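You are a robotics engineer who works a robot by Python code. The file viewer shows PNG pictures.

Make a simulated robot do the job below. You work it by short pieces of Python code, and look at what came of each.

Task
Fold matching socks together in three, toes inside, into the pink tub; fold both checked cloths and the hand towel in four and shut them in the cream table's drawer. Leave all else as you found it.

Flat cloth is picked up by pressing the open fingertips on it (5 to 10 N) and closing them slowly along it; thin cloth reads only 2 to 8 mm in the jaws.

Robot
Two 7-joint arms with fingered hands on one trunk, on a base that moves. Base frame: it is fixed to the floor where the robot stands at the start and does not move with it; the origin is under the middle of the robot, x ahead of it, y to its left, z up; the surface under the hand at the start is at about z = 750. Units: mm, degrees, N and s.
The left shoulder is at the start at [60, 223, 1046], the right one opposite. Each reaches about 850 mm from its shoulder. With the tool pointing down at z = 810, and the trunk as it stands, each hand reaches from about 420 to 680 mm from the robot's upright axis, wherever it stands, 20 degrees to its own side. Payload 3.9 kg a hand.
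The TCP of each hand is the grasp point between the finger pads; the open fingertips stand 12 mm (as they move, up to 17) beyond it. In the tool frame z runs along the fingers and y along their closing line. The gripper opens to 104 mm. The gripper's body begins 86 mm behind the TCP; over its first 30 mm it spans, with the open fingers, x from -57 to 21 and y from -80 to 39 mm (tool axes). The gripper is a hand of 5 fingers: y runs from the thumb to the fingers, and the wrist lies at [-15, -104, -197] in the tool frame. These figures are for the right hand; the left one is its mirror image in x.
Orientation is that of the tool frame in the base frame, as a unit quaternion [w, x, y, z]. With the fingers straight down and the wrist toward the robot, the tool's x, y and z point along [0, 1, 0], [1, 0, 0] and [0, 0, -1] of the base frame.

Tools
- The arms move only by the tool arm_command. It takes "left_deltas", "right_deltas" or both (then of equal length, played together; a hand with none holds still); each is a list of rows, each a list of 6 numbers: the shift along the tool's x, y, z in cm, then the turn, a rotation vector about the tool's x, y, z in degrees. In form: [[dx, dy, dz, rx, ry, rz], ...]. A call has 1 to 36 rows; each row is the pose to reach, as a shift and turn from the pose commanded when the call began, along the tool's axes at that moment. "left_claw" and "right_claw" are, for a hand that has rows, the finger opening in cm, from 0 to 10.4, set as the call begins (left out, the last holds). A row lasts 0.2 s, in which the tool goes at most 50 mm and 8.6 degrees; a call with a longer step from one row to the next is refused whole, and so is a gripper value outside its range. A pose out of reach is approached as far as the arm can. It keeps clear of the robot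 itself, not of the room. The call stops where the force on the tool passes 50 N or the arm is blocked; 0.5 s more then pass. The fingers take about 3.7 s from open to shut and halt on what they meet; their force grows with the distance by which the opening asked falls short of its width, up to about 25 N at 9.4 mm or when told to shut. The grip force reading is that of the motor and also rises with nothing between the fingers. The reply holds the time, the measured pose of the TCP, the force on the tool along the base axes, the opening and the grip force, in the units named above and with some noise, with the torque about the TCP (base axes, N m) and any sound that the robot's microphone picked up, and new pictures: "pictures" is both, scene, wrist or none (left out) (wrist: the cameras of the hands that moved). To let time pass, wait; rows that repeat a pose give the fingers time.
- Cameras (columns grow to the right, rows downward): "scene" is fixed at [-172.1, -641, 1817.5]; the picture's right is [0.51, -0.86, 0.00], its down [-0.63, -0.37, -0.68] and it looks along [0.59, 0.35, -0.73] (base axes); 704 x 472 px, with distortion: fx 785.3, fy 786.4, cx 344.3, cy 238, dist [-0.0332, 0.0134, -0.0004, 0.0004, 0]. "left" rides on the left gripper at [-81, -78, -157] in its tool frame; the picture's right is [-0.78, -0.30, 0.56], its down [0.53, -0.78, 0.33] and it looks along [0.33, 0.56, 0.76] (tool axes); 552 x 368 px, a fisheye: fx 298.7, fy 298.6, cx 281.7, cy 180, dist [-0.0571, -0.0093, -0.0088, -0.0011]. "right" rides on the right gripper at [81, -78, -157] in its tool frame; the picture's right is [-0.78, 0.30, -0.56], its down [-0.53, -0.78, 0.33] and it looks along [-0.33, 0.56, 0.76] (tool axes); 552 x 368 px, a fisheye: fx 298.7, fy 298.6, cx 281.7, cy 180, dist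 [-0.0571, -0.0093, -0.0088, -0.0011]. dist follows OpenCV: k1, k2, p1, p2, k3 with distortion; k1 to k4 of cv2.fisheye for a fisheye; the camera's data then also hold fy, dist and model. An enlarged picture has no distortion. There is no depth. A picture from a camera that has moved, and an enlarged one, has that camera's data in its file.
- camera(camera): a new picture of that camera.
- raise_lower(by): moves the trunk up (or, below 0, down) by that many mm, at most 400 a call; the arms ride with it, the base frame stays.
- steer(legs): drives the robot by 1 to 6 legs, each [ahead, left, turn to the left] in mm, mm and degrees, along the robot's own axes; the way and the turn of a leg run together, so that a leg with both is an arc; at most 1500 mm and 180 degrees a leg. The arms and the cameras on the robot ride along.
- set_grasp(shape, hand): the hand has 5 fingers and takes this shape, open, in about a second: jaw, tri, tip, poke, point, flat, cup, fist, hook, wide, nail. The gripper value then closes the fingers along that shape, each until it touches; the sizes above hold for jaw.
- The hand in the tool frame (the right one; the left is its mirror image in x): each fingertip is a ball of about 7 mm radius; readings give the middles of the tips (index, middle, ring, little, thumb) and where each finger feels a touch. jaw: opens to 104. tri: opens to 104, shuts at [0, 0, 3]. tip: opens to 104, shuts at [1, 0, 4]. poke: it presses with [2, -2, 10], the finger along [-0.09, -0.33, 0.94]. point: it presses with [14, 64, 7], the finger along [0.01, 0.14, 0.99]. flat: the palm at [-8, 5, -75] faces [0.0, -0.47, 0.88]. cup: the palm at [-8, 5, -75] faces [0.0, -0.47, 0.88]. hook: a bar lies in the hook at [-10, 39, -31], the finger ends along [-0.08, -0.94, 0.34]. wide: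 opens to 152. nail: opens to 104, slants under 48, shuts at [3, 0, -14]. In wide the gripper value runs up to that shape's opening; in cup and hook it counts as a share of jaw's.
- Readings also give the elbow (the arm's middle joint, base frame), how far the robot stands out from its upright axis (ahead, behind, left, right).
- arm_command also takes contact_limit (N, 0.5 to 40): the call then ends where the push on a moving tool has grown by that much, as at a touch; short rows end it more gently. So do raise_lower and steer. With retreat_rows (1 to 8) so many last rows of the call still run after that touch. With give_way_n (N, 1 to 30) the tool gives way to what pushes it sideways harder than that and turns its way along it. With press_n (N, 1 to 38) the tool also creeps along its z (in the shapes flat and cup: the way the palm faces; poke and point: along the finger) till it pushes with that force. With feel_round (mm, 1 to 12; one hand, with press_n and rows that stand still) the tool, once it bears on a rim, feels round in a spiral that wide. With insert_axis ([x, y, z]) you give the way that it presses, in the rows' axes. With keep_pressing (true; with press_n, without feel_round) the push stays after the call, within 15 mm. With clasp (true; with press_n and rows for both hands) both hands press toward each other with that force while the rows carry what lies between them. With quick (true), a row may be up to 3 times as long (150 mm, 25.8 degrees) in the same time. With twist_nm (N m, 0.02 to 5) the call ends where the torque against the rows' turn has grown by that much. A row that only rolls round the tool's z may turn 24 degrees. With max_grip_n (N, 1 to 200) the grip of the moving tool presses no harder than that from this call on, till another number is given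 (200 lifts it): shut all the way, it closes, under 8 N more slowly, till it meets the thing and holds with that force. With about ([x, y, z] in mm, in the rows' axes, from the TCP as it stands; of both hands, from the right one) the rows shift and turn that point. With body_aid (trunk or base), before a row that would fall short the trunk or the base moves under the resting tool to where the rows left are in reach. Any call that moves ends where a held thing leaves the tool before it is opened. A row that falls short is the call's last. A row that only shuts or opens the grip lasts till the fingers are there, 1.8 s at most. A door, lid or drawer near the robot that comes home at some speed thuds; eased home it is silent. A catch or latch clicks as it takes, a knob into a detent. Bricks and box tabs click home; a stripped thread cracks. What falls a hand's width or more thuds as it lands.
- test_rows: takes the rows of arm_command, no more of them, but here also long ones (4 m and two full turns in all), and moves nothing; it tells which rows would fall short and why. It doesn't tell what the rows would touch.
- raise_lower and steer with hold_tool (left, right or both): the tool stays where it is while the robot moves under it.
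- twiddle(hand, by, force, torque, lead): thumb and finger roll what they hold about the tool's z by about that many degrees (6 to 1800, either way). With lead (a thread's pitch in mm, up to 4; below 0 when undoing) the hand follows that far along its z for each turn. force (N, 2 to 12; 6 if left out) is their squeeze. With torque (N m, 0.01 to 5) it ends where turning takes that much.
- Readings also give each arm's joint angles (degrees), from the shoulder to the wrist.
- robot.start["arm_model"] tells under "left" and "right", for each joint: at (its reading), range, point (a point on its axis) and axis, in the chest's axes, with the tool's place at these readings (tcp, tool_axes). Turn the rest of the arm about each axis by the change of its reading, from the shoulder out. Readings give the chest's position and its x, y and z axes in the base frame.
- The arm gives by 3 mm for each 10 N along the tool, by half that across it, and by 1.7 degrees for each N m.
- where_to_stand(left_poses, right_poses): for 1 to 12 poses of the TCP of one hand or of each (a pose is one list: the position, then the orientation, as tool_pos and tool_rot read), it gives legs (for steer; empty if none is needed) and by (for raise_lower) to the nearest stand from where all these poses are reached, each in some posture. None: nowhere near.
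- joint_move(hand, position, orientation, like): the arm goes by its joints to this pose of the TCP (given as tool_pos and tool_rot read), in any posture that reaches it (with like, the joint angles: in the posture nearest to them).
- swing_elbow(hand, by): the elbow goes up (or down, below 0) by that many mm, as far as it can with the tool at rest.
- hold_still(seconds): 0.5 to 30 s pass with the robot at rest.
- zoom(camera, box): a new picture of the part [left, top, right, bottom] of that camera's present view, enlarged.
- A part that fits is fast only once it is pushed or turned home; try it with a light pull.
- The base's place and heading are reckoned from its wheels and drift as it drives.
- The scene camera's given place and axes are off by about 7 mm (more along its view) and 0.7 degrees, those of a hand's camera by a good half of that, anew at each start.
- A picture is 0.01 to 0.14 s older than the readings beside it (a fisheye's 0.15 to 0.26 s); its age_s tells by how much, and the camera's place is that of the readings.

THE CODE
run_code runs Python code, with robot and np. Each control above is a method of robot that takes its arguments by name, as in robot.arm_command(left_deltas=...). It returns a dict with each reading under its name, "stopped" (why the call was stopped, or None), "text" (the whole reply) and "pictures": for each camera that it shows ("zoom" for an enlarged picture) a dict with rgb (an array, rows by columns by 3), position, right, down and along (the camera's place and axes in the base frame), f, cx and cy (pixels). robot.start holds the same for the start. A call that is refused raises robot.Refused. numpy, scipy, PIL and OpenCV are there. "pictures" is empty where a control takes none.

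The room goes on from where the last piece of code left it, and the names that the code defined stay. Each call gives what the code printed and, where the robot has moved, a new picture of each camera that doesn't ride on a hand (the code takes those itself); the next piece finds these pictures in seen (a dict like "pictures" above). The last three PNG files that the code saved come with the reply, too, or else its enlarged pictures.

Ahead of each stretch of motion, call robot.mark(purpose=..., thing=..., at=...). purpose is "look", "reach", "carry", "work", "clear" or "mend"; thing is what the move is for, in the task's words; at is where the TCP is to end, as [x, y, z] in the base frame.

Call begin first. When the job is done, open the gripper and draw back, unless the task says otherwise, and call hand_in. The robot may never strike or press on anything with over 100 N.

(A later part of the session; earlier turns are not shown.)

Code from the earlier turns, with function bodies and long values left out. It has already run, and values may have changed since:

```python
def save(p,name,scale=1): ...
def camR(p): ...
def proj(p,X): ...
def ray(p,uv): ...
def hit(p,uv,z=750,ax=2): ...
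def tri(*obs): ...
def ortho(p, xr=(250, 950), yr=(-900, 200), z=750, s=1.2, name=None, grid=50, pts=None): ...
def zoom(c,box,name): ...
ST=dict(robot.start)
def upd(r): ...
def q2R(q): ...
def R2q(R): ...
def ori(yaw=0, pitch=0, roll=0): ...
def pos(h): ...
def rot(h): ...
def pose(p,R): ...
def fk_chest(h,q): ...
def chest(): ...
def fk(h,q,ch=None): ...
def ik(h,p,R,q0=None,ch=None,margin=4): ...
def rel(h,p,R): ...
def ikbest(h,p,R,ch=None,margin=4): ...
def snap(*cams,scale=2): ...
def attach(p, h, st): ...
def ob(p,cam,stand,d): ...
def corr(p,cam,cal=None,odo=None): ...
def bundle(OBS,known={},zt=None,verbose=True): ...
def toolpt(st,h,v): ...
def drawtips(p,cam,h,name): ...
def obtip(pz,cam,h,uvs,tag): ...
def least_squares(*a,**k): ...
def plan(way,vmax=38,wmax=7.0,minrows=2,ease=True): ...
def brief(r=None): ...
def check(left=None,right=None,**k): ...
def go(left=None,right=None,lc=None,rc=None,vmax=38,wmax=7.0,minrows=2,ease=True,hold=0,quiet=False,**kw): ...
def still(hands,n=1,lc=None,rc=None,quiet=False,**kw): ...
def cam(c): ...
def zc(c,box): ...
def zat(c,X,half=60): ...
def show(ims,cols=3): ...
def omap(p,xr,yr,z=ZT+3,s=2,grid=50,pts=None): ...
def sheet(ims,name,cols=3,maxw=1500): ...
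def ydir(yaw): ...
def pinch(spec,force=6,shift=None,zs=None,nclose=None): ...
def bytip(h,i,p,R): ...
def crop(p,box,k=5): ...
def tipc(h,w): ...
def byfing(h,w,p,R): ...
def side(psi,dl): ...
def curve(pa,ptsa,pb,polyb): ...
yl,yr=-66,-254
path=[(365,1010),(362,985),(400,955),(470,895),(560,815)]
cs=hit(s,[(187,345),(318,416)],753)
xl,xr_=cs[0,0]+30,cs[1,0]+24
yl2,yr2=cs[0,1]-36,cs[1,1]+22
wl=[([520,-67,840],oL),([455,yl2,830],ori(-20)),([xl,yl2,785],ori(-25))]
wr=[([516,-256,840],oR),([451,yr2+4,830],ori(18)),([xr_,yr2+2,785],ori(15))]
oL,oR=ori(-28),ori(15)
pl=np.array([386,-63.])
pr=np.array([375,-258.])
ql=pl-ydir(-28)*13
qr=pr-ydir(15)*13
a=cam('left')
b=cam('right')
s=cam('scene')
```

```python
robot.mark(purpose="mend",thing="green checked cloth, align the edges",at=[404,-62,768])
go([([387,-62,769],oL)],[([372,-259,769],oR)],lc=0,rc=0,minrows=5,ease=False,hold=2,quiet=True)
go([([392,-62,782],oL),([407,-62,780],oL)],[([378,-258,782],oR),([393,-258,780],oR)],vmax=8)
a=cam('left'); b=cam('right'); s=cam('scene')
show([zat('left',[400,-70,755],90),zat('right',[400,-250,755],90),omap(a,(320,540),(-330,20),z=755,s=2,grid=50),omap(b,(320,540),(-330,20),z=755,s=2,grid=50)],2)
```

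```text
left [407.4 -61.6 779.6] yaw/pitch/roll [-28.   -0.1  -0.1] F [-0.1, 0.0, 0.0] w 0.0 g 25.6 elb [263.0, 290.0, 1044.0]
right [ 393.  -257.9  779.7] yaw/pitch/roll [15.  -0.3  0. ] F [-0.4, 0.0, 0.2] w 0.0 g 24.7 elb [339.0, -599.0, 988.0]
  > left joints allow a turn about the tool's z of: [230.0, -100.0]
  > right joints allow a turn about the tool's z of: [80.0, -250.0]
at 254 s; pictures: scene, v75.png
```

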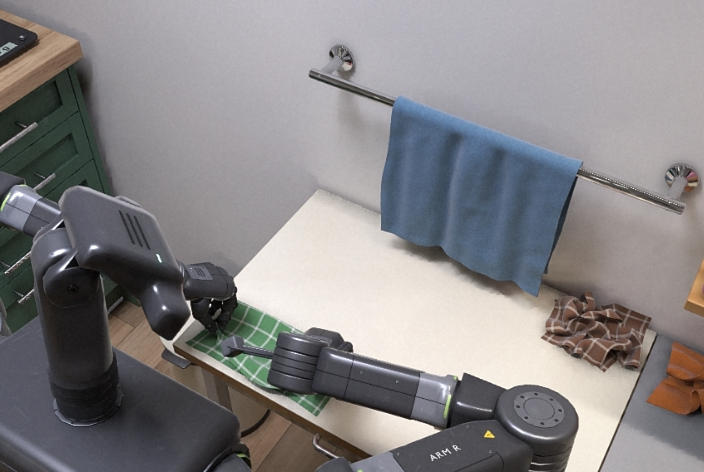

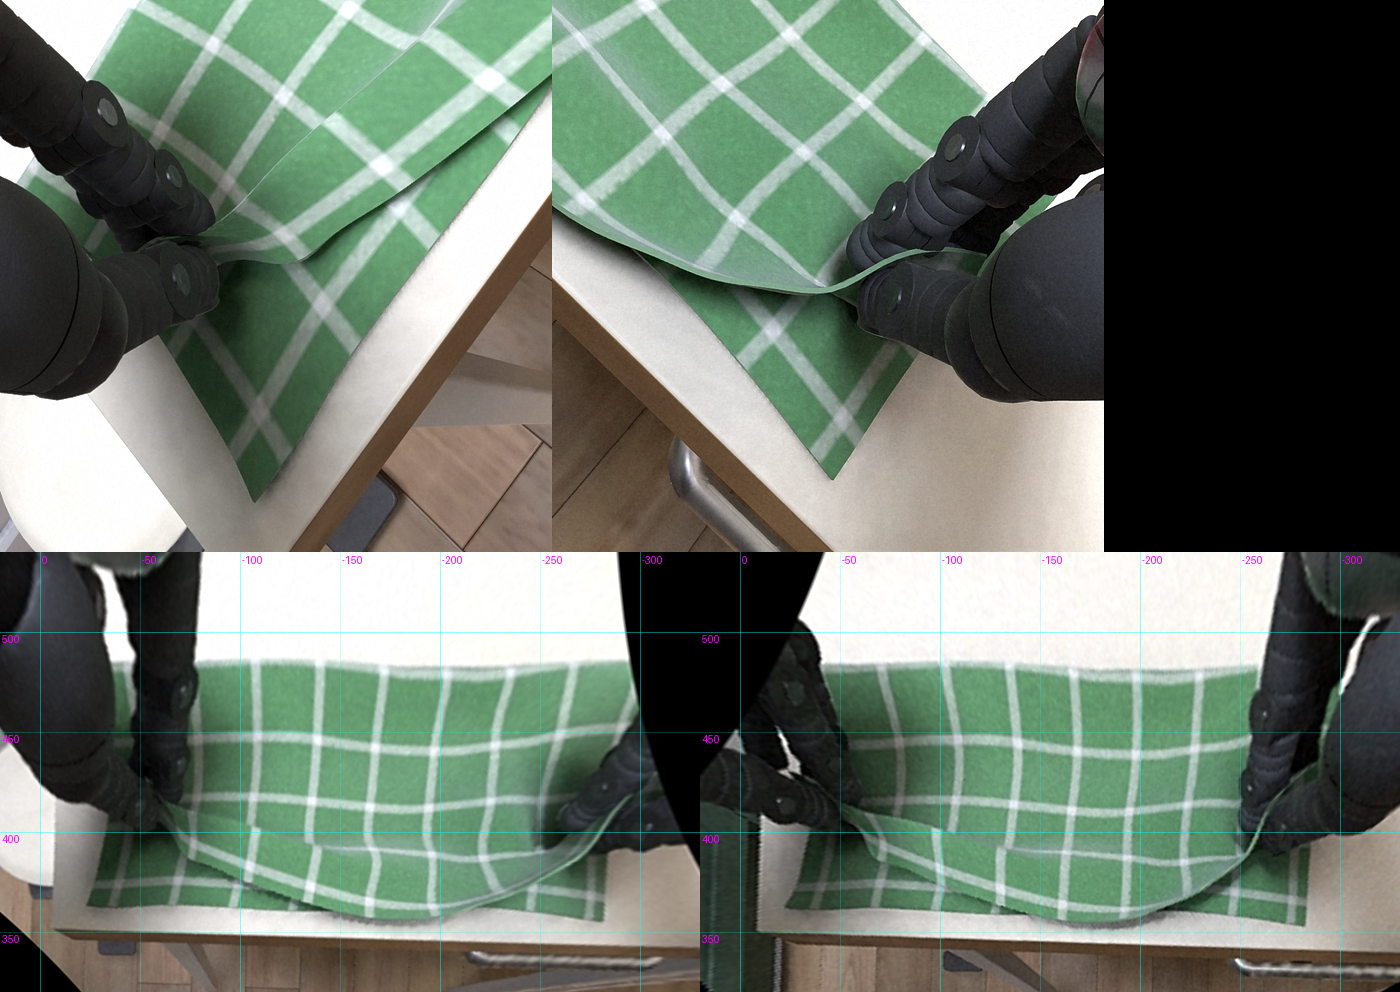

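```python
pl=np.array([405,-62.]); pr=np.array([392,-259.]); oL=ori(-33)
go([([*pl,765.5],oL)],[([*pr,767],oR)],vmax=10,quiet=True)
robot.mark(purpose="clear",thing="green checked cloth",at=[410,-20,840])
ql=pl-ydir(-33)*15; qr=pr-ydir(15)*14
go([([*ql,764.5],oL)],[([*qr,768],oR)],lc=3.0,rc=3.0,minrows=6,ease=False,quiet=True)
wl=[([*(ql+[3,6]),795],ori(-36)),([410,-10,845],ori(-55))]; wr=[([*(qr+[-2,-3]),795],oR),([400,-300,845],ori(35))]
check(wl,wr); go(wl,wr,vmax=22)
a=cam('left'); b=cam('right'); s=cam('scene')
show([zat('left',[400,-70,755],90),zat('right',[400,-250,755],90),omap(a,(320,540),(-330,20),z=755,s=2,grid=50),omap(b,(320,540),(-330,20),z=755,s=2,grid=50)],2)
```

```text
6 rows: every row is in reach
left [409.8 -11.  846. ] yaw/pitch/roll [-55.    0.   -0.3] F [0.0, 0.1, 0.1] w 31.0 g 0.1 elb [187.0, 329.0, 1073.0]
right [ 400.1 -300.   845.7] yaw/pitch/roll [34.9 -0.   0.3] F [-0.4, 0.2, 0.2] w 30.7 g 0.0 elb [280.0, -673.0, 1041.0]
  > left joints allow a turn about the tool's z of: [190.0, -140.0]
  > right joints allow a turn about the tool's z of: [110.0, -230.0]
at 259 s; pictures: scene, v76.png
```

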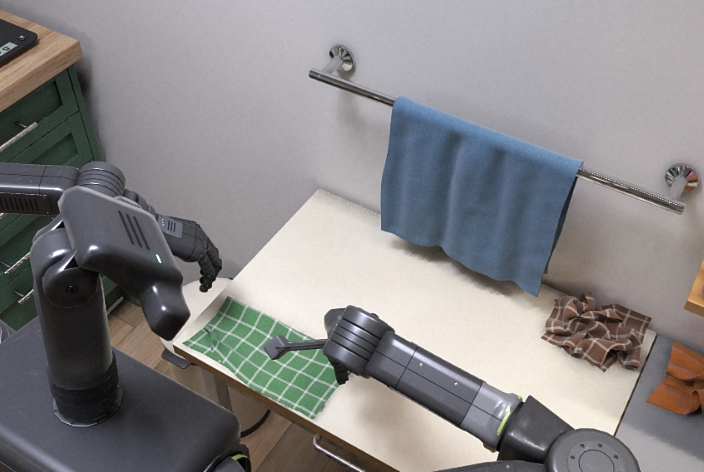

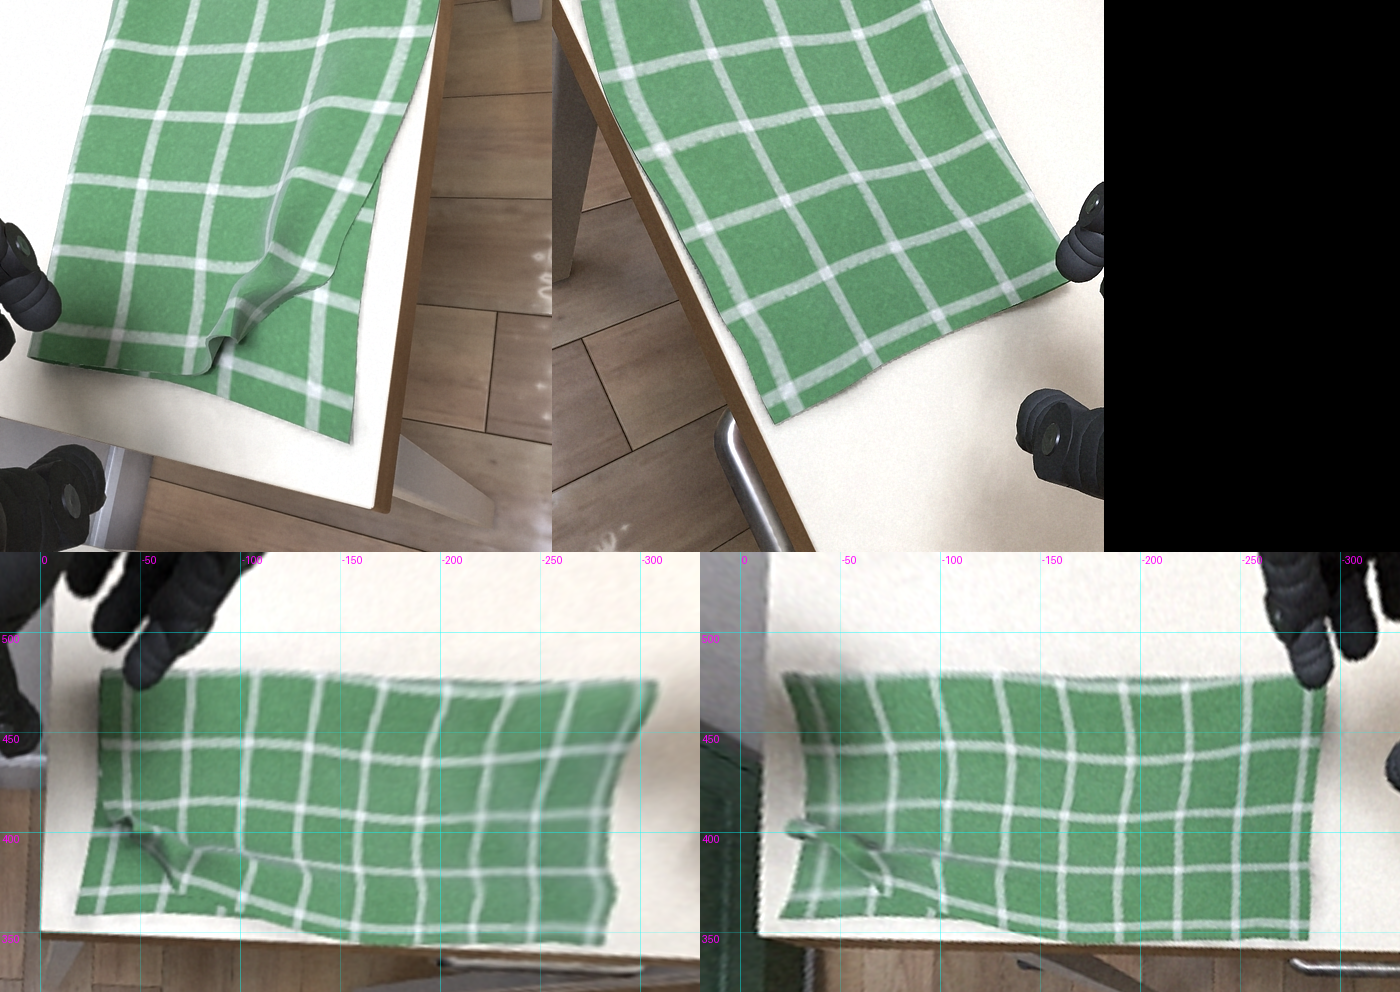

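```python
a=zat('left',[392,-52,760],35); b=zat('right',[392,-52,760],22); s=zat('scene',[392,-52,760],22)
show([a,b,s,omap(a,(345,445),(-110,-10),z=755,s=5,grid=10)],2)
```

```text
at 259 s; pictures: v77.png
```

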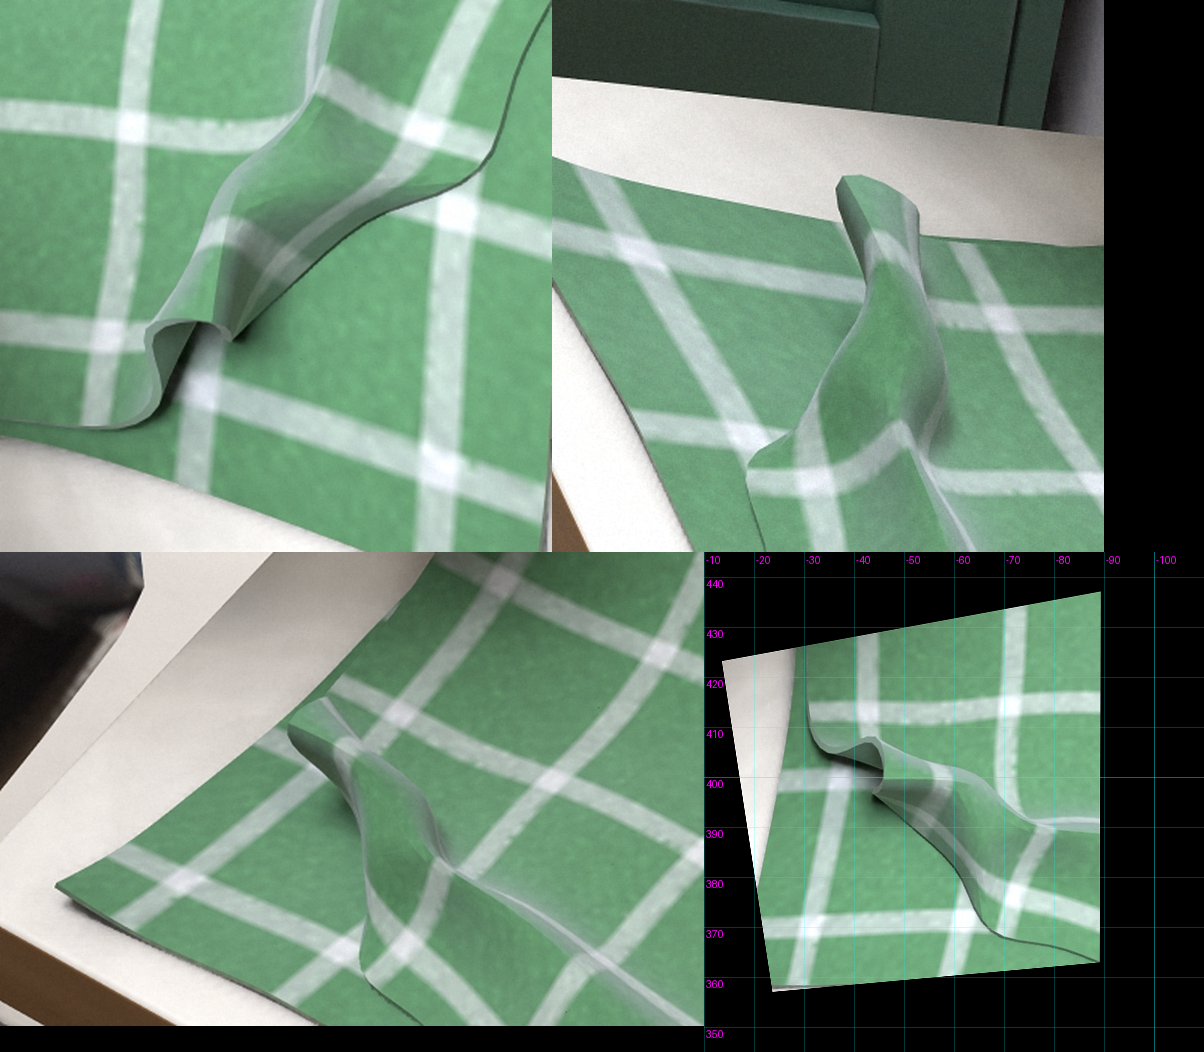

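```python
oL=ori(-42)
wl=[([403,-48,800],oL),([402,-54,770],oL)]
w2=[([403,-55,797],oL)]
if check(wl+w2+[([410,-45,840],oL)],vmax=20):
    robot.mark(purpose="mend",thing="green checked cloth, curled corner",at=[402,-54,770])
    go(wl,None,lc=2.4,vmax=20,quiet=True)
    still(['left'],1,lc=0,quiet=True)
    go(w2,None,vmax=12)
    a0=zat('left',pos('left'),60); b0=zat('right',pos('left'),25)
    show([a0,b0])
```

```text
11 rows: every row is in reach
left [402.5 -54.3 797.4] yaw/pitch/roll [-42.2  -0.3  -0. ] F [0.0, 0.3, -0.1] w 0.0 g 24.7 elb [239.0, 305.0, 1064.0]
right [ 399.8 -300.5  845.3] yaw/pitch/roll [34.8 -0.   0.3] F [-0.4, 0.2, 0.2] w 30.7 g 0.0 elb [280.0, -673.0, 1040.0]
  > left joints allow a turn about the tool's z of: [220.0, -110.0]
at 264 s; pictures: scene, v78.png
```

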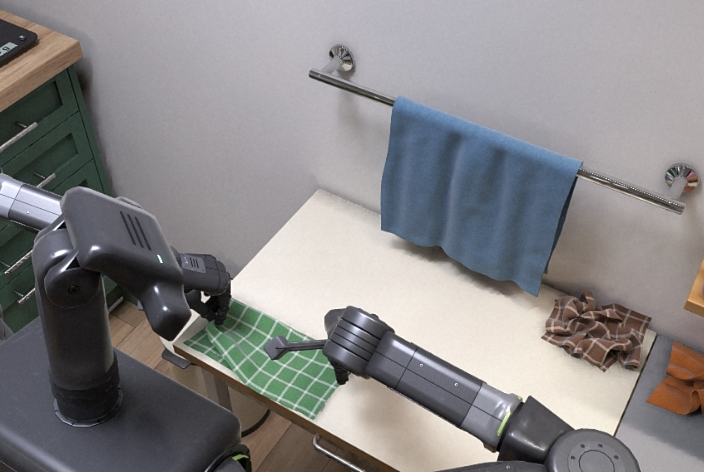

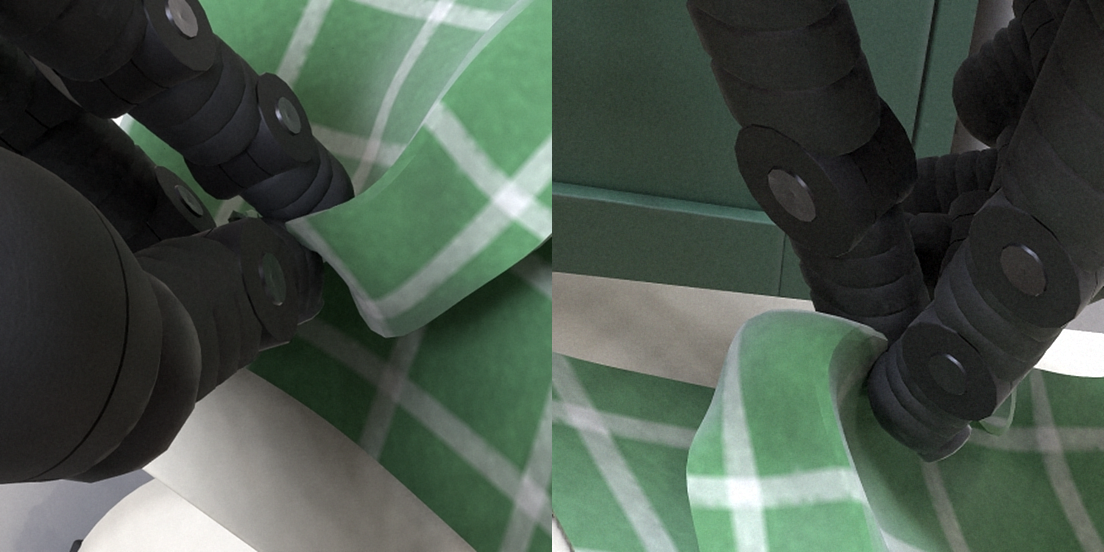

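```python
p0=pos('left')
go([(p0-[*(ydir(-42)*14),0],oL)],None,lc=3.0,minrows=5,ease=False,quiet=True)
g=np.array([412,-260.])
wl=[([400,-30,830],ori(-50)),([430,110,860],ori(-75))]; wr=[([405,-285,825],ori(62)),([*g,785],ori(88))]
print(robot.test_rows(left_deltas=[rel('left',*wl[1])]*4,right_deltas=[rel('right',*wr[1]),rel('right',[414,-160,850],ori(88,-15)),rel('right',[416,-65,790],ori(88,-35)),rel('right',[416,-45,790],ori(88,10))])['text'].split('\n')[0])
if check(wl,wr,vmax=28):
    robot.mark(purpose="reach",thing="green checked cloth, right end",at=[*g,764])
    go(wl,wr,rc=3.0,vmax=28)
    a=cam('left'); b=cam('right'); tr=[toolpt(ST,'right',t) for t in ST['right_fingertips']]
    show([zat('left',[400,-70,755],60),zat('right',[412,-260,755],110),omap(a,(320,540),(-330,20),z=755,s=2,grid=50),omap(b,(320,540),(-330,20),z=754,s=2,grid=50,pts=tr)],2)
```

```text
every row is in reach
12 rows: every row is in reach
left [429.1 110.4 859.6] yaw/pitch/roll [-74.7   0.3  -0.2] F [0.1, 0.2, 0.0] w 29.4 g 0.1 elb [140.0, 344.0, 1059.0]
right [ 412.  -259.7  784.6] yaw/pitch/roll [88.2 -0.1  0.1] F [-0.3, 0.1, 0.1] w 30.7 g 0.2 elb [308.0, -644.0, 1011.0]
  > left joints allow a turn about the tool's z of: [150.0, -180.0]
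  > right joints allow a turn about the tool's z of: [160.0, -170.0]
at 269 s; pictures: scene, v79.png
```

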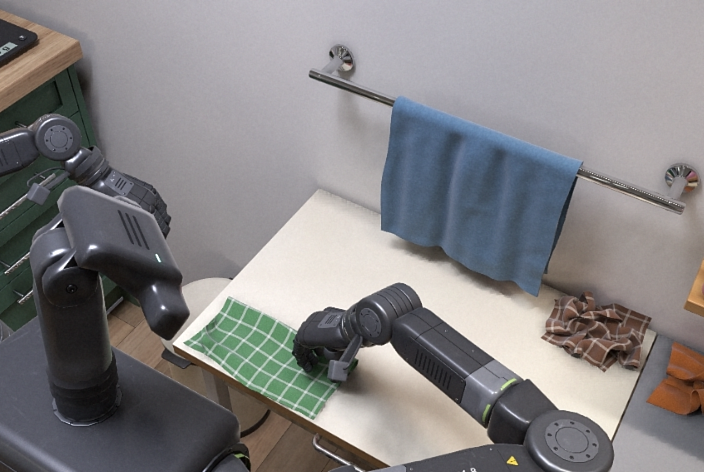

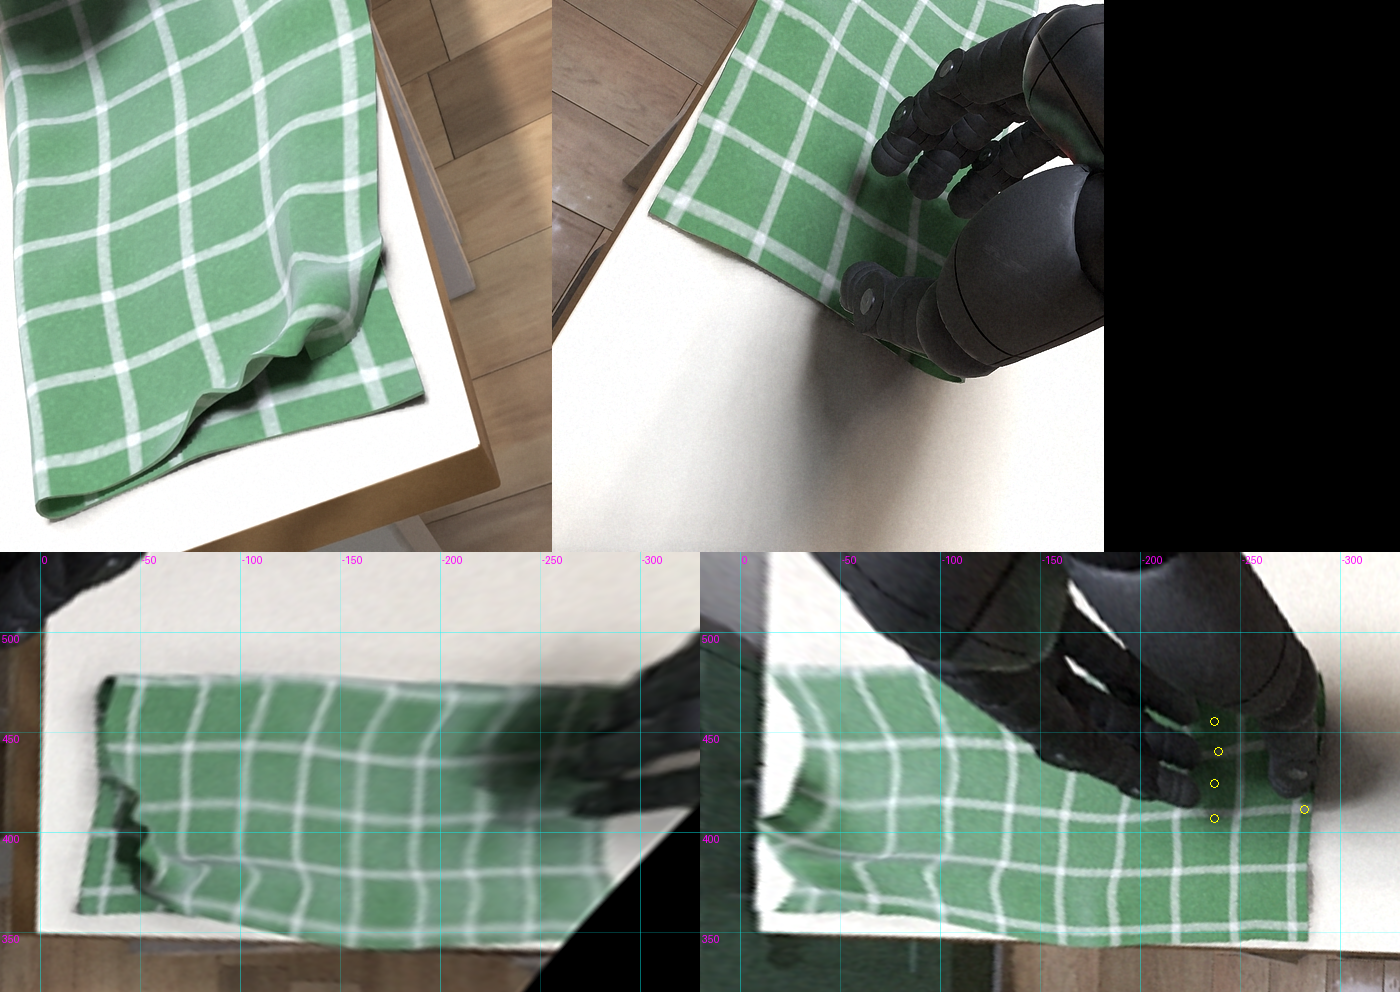

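```python
a=zat('left',[392,-48,760],24); b=zat('right',[392,-48,762],24); s=zat('scene',[392,-48,760],20)
show([a,b,s],2)
```

```text
at 269 s; pictures: v80.png
```

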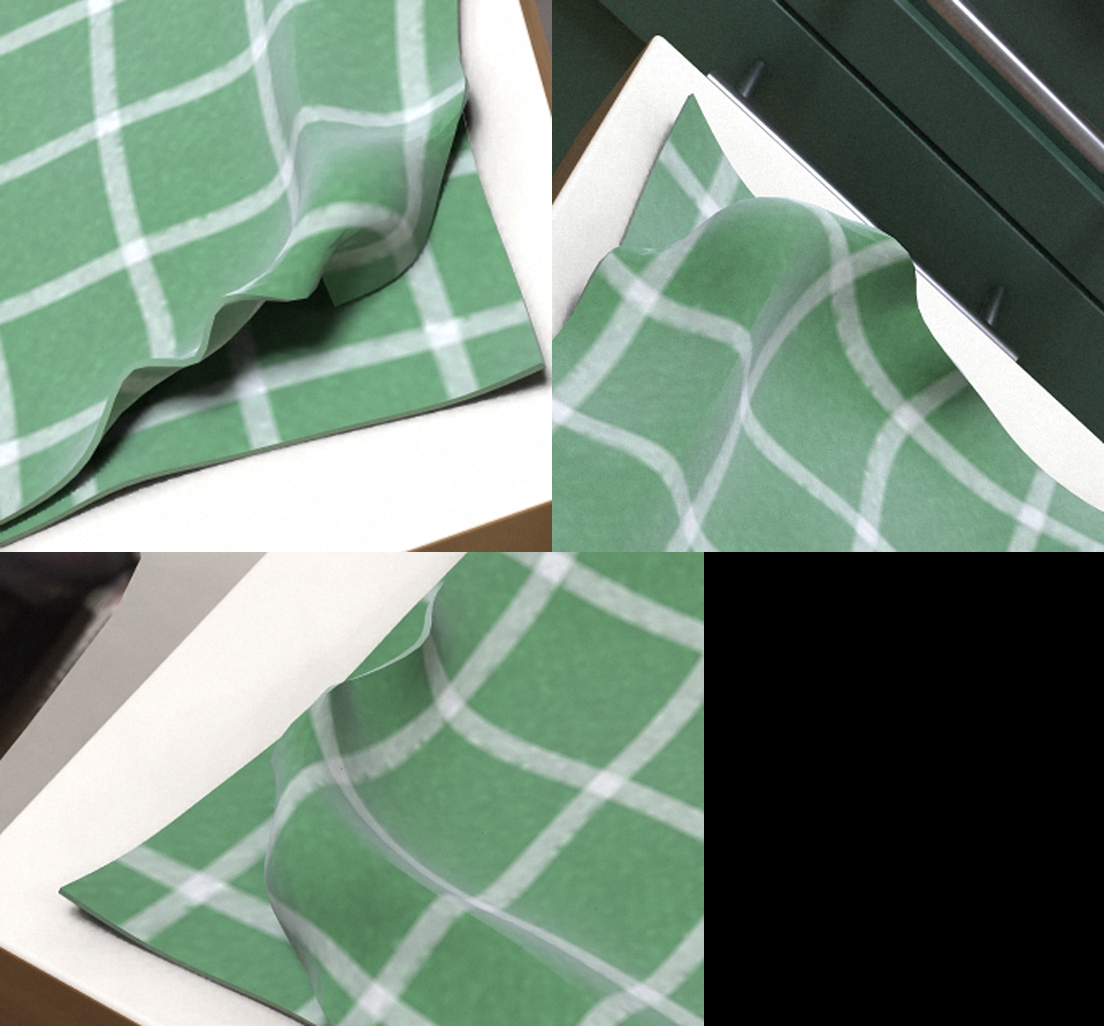

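```python
g=np.array([412,-256.]); Rb=ori(-68,14)
w1=[bytip('left',4,[385,0,810],ori(-70,8)),bytip('left',4,[372,-31,773],Rb)]
w2=[bytip('left',4,[402,-59,772],Rb),bytip('left',4,[396,-53,760],Rb),bytip('left',4,[360,-21,760],Rb),bytip('left',4,[365,-10,800],Rb)]
wr=[([412,-258,775],ori(88)),([*g,763.5],ori(88))]
if check(w1+w2,None,vmax=20):
    robot.mark(purpose="mend",thing="green checked cloth, curled corner",at=list(w2[2][0]))
    go(w1,wr,vmax=24)
    go(w2[:1],None,vmax=10,quiet=True); a1=zat('left',[392,-48,760],50)
    go(w2[1:2],None,vmax=8); a2=zat('left',[392,-48,760],50)
    show([a1,a2,zat('right',[392,-48,762],24)])
```

```text
19 rows: every row is in reach
left [380.2 -51.6 780.7] yaw/pitch/roll [-68.3  13.9   0.3] F [0.2, 0.0, 0.2] w 29.4 g 0.2 elb [182.0, 333.0, 1047.0]
right [ 412.4 -256.3  764.1] yaw/pitch/roll [88.1  0.1 -0.3] F [-0.7, -0.1, 0.9] w 30.7 g 0.0 elb [310.0, -641.0, 1004.0]
  > left joints allow a turn about the tool's z of: [0.0, 0.0]
  > right joints allow a turn about the tool's z of: [160.0, -170.0]
left [404.5 -72.8 768.7] yaw/pitch/roll [-68.   13.9  -0. ] F [-0.1, 0.0, 0.6] w 29.4 g 0.1 elb [222.0, 315.0, 1048.0]
right [ 412.5 -256.3  764. ] yaw/pitch/roll [88.1  0.1 -0.3] F [-0.4, 0.1, 0.6] w 31.0 g 0.1 elb [310.0, -641.0, 1005.0]
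  > left joints allow a turn about the tool's z of: [0.0, 0.0]
at 274 s; pictures: scene, v81.png
```

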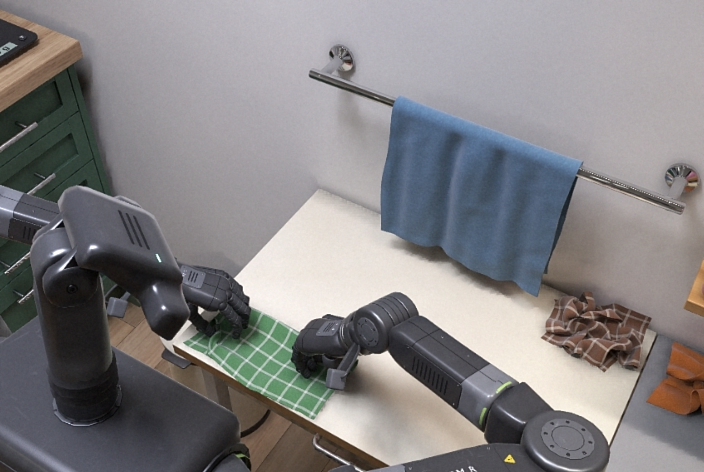

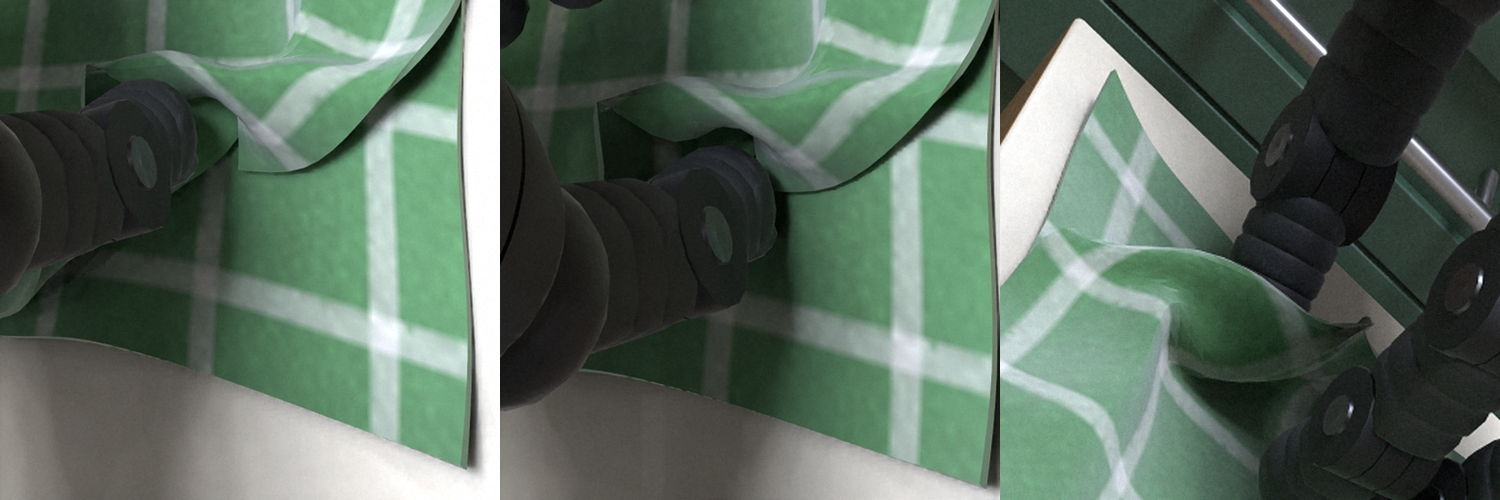

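```python
tp=tri((a2,(256*552/500,168*552/500)),(zat('right',[392,-48,762],24),(150,270))); print(tp)
w=[bytip('left',4,[392,-50,778],Rb),bytip('left',4,[387,-63,778],Rb),bytip('left',4,[386,-63,759.8],Rb)]
wr=[([412,-256,763],ori(88)),([412,-256,762.3],ori(88)),([412,-256,762],ori(88))]
go(w,wr,vmax=10)
a1=zat('left',[385,-55,760],50)
w=[bytip('left',4,[366,-33,759.8],Rb),bytip('left',4,[367,-26,790],Rb)]
if check(w): go(w,None,vmax=10)
show([a1,zat('left',[385,-45,760],60),zat('right',[385,-45,762],24)])
```

```text
(array([381.4, -55.2, 760.8]), [7.4, 7.4])
left [393.6 -84.  768.8] yaw/pitch/roll [-67.9  13.8   0. ] F [-0.3, 0.8, 3.1] w 29.4 g 0.1 elb [226.0, 313.0, 1043.0]
right [ 411.7 -255.3  763.5] yaw/pitch/roll [88.1 -0.1 -0. ] F [0.4, 0.0, 3.3] w 31.7 g 0.0 elb [311.0, -639.0, 1004.0]
  > left joints allow a turn about the tool's z of: [0.0, 0.0]
  > right joints allow a turn about the tool's z of: [160.0, -170.0]
4 rows: every row is in reach
left [373.9 -46.1 797.5] yaw/pitch/roll [-68.   14.3   0. ] F [-0.2, -0.1, 0.1] w 31.4 g 0.1 elb [166.0, 338.0, 1049.0]
right [ 411.6 -255.4  763.4] yaw/pitch/roll [88.1 -0.2  0.1] F [-0.4, -0.1, 2.5] w 27.8 g 2.3 elb [311.0, -639.0, 1004.0]
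  > left joints allow a turn about the tool's z of: [0.0, 0.0]
at 279 s; pictures: scene, v82.png
```

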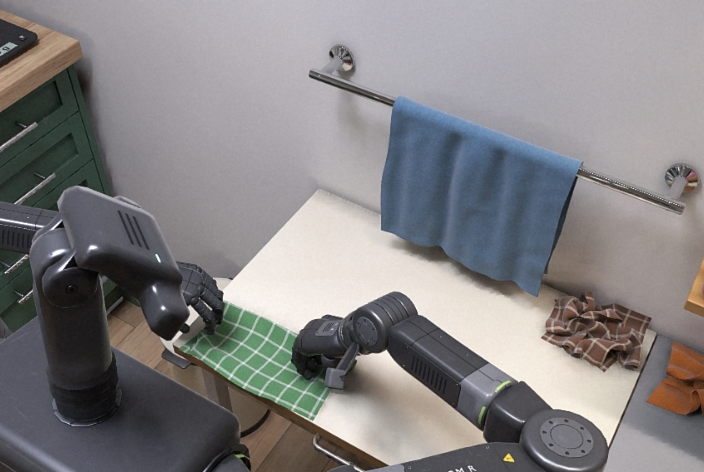

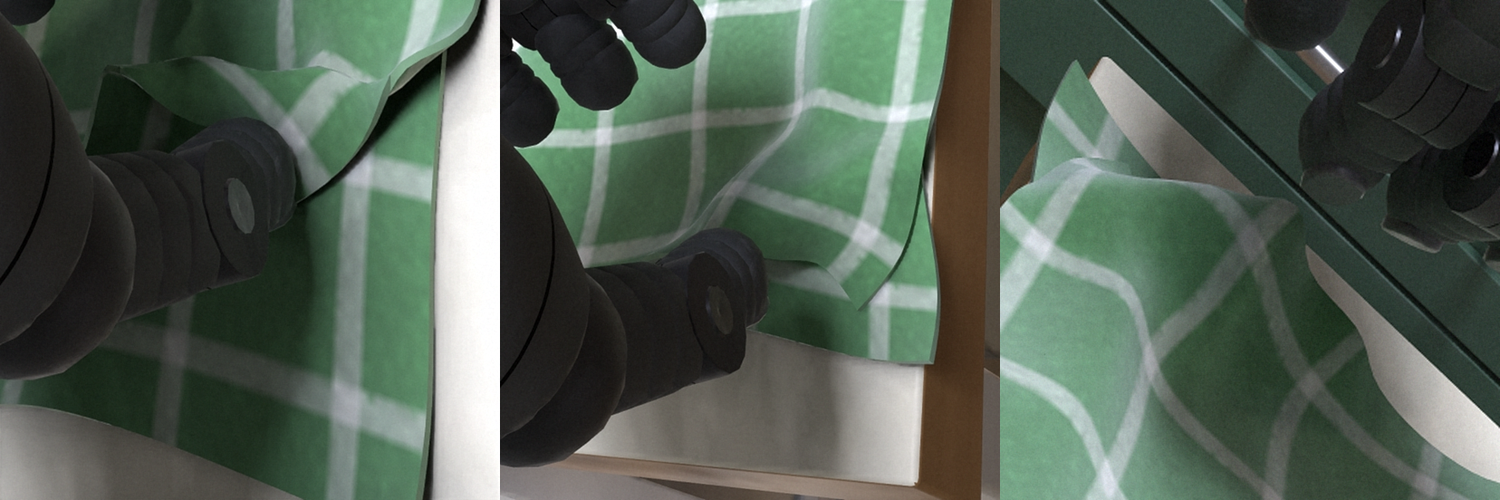

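```python
robot.mark(purpose="clear",thing="green checked cloth",at=[440,125,860])
go([([395,-10,830],ori(-70,8)),([440,125,860],ori(-78))],None,vmax=32,quiet=True)
robot.mark(purpose="reach",thing="green checked cloth, right end",at=[412,-241,763])
def pinch(spec,force=6,grip=200,npress=5):
    hs=list(spec)
    r=still(hs,npress,press_n=force,quiet=True)
    for k in range(2):
        if min(ST[h+'_wrist_force'][2] for h in hs)<force*.6: r=still(hs,3,press_n=force,quiet=True)
    print('pressed',[(h,pos(h)[2],ST[h+'_wrist_force']) for h in hs])
    n=int(np.ceil(max(ST[h+'_grip_width'] for h in hs)/5.6))+2; a={}
    for h in hs:
        m=max(1,int(round(ST[h+'_grip_width']/5.6)))
        a[h+'_deltas']=[[0,spec[h]/10*min(1,(i+1)/m),0,0,0,0] for i in range(n)]; a[h+'_claw']=0
    r=upd(robot.arm_command(**a,press_n=force,max_grip_n=grip)); brief(r)
    print([ST[h+'_fingertips'] for h in hs]); return r
pinch({'right':13},force=6,grip=14,npress=2)
b0=zat('right',pos('right'),90)
robot.mark(purpose="work",thing="green checked cloth, second fold",at=[408,-60,790])
go(None,[([411.5,-232,790],ori(88,-4))],vmax=12)
show([b0,zat('right',pos('right'),90),zat('left',pos('right'),35)])
```

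```text
pressed [('right', np.float64(763.3), [-1.4, 0.3, 6.3])]
left [439.2 125.6 860.1] yaw/pitch/roll [-77.7   0.4   0.1] F [-0.1, 0.2, -0.1] w 31.4 g 0.0 elb [148.0, 342.0, 1062.0]
right [ 412.4 -242.1  762.7] yaw/pitch/roll [88.1 -0.   0.1] F [-0.6, -0.5, 6.8] w 8.3 g 14.0 elb [319.0, -630.0, 1001.0]
  > left_mean force: [-0.08, 0.28, 0.05]
  > right_mean force: [-0.15, -1.14, 6.58]
  > right joints allow a turn about the tool's z of: [160.0, -170.0]
[[[5.8, 9.0, 3.0], [-10.5, 9.7, 3.5], [-27.6, 5.5, -0.3], [-43.4, 7.5, -12.2], [0.9, -6.1, 0.8]]]
left [439.5 125.5 860.1] yaw/pitch/roll [-77.7   0.4   0.1] F [0.0, 0.2, 0.0] w 31.4 g 0.0 elb [148.0, 342.0, 1062.0]
right [ 410.9 -232.1  786.8] yaw/pitch/roll [87.7 -3.9 -0.1] F [-0.2, 0.1, 0.0] w 6.7 g 13.9 elb [334.0, -614.0, 1019.1]
  > right joints allow a turn about the tool's z of: [160.0, -170.0]
at 285 s; pictures: scene, v83.png
```

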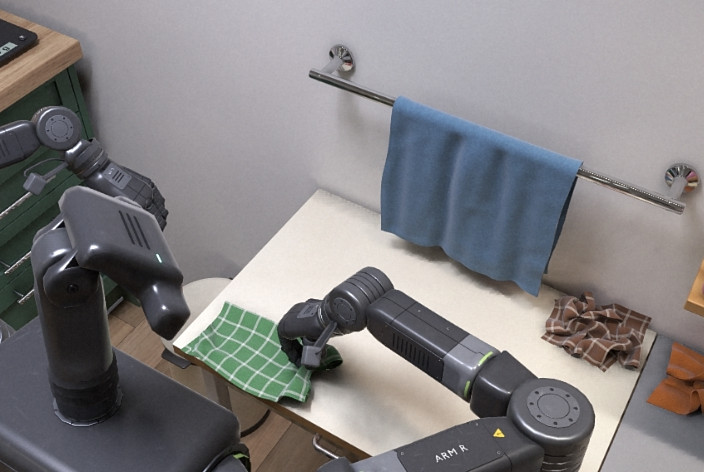

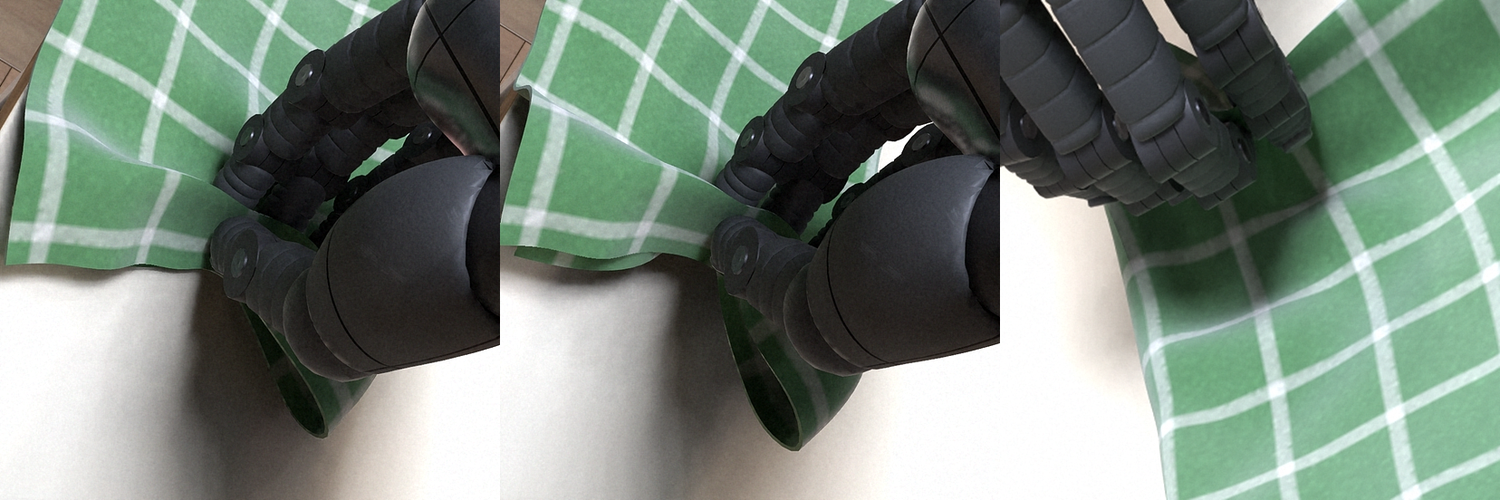

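```python
wr=[([411,-200,822],ori(88,-12)),([410,-145,838],ori(88,-22)),([409,-95,822],ori(88,-32)),([408,-62,795],ori(88,-40))]
if check(None,wr,vmax=18):
    go(None,wr,vmax=18,wmax=5)
    a=cam('left'); b=cam('right')
    show([zat('right',[410,-100,770],130),zat('left',[410,-90,770],70),zat('scene',[410,-100,770],45),omap(b,(320,520),(-200,20),z=758,s=2.4,grid=10)],2)
```

```text
14 rows: every row is in reach
left [439.6 125.5 859.9] yaw/pitch/roll [-77.7   0.4   0.1] F [-0.2, 0.2, 0.1] w 31.4 g 0.0 elb [149.1, 342.0, 1064.0]
right [408.8 -62.2 794.2] yaw/pitch/roll [ 88.  -40.   -0.1] F [0.0, 0.2, 0.1] w 3.2 g 14.2 elb [379.0, -318.0, 1032.0]
  > right joints allow a turn about the tool's z of: [60.0, -30.0]
at 288 s; pictures: scene, v84.png
```

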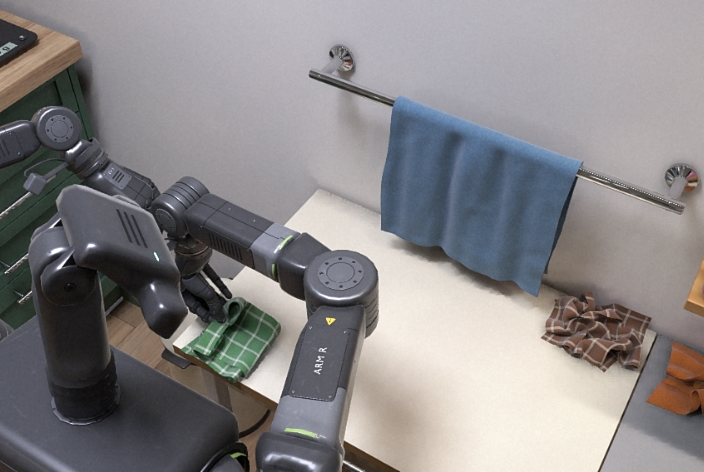

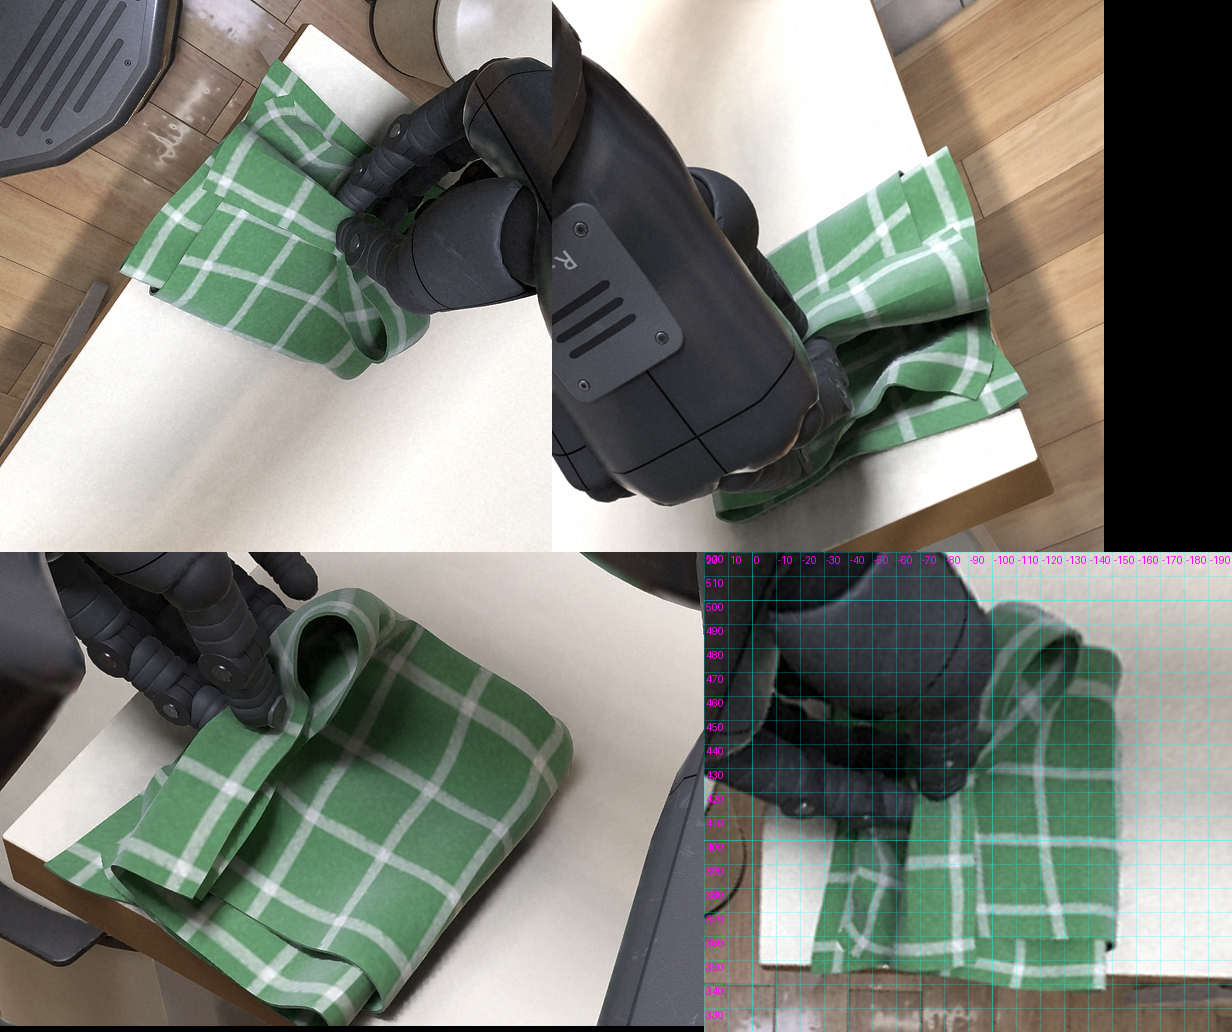

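```python
Rz=ori(88,-40); p0=pos('right')
go(None,[(p0+Rz.apply([0,-15,-2]),Rz)],rc=3.4,minrows=6,ease=False,max_grip_n=200)
print(np.round([toolpt(ST,'right',t) for t in ST['right_fingertips']]))
b=zat('right',[410,-85,775],100); a=zat('left',[410,-85,775],60); s=zat('scene',[410,-85,775],40)
show([b,a,s,omap(b,(320,520),(-200,20),z=780,s=2.4,grid=10)],2)
```

```text
left [439.5 125.6 859.9] yaw/pitch/roll [-77.7   0.4   0.1] F [0.1, 0.3, -0.2] w 31.4 g 0.0 elb [149.1, 342.0, 1064.0]
right [408.2 -71.9 806. ] yaw/pitch/roll [ 88.1 -40.    0. ] F [-0.2, 0.3, 0.2] w 33.3 g 0.0 elb [383.0, -329.0, 1038.0]
  > right joints allow a turn about the tool's z of: [70.0, -40.0]
[[403. -56. 788.]
 [419. -56. 787.]
 [437. -54. 789.]
 [452. -45. 797.]
 [407. -93. 819.]]
at 290 s; pictures: scene, v85.png
```

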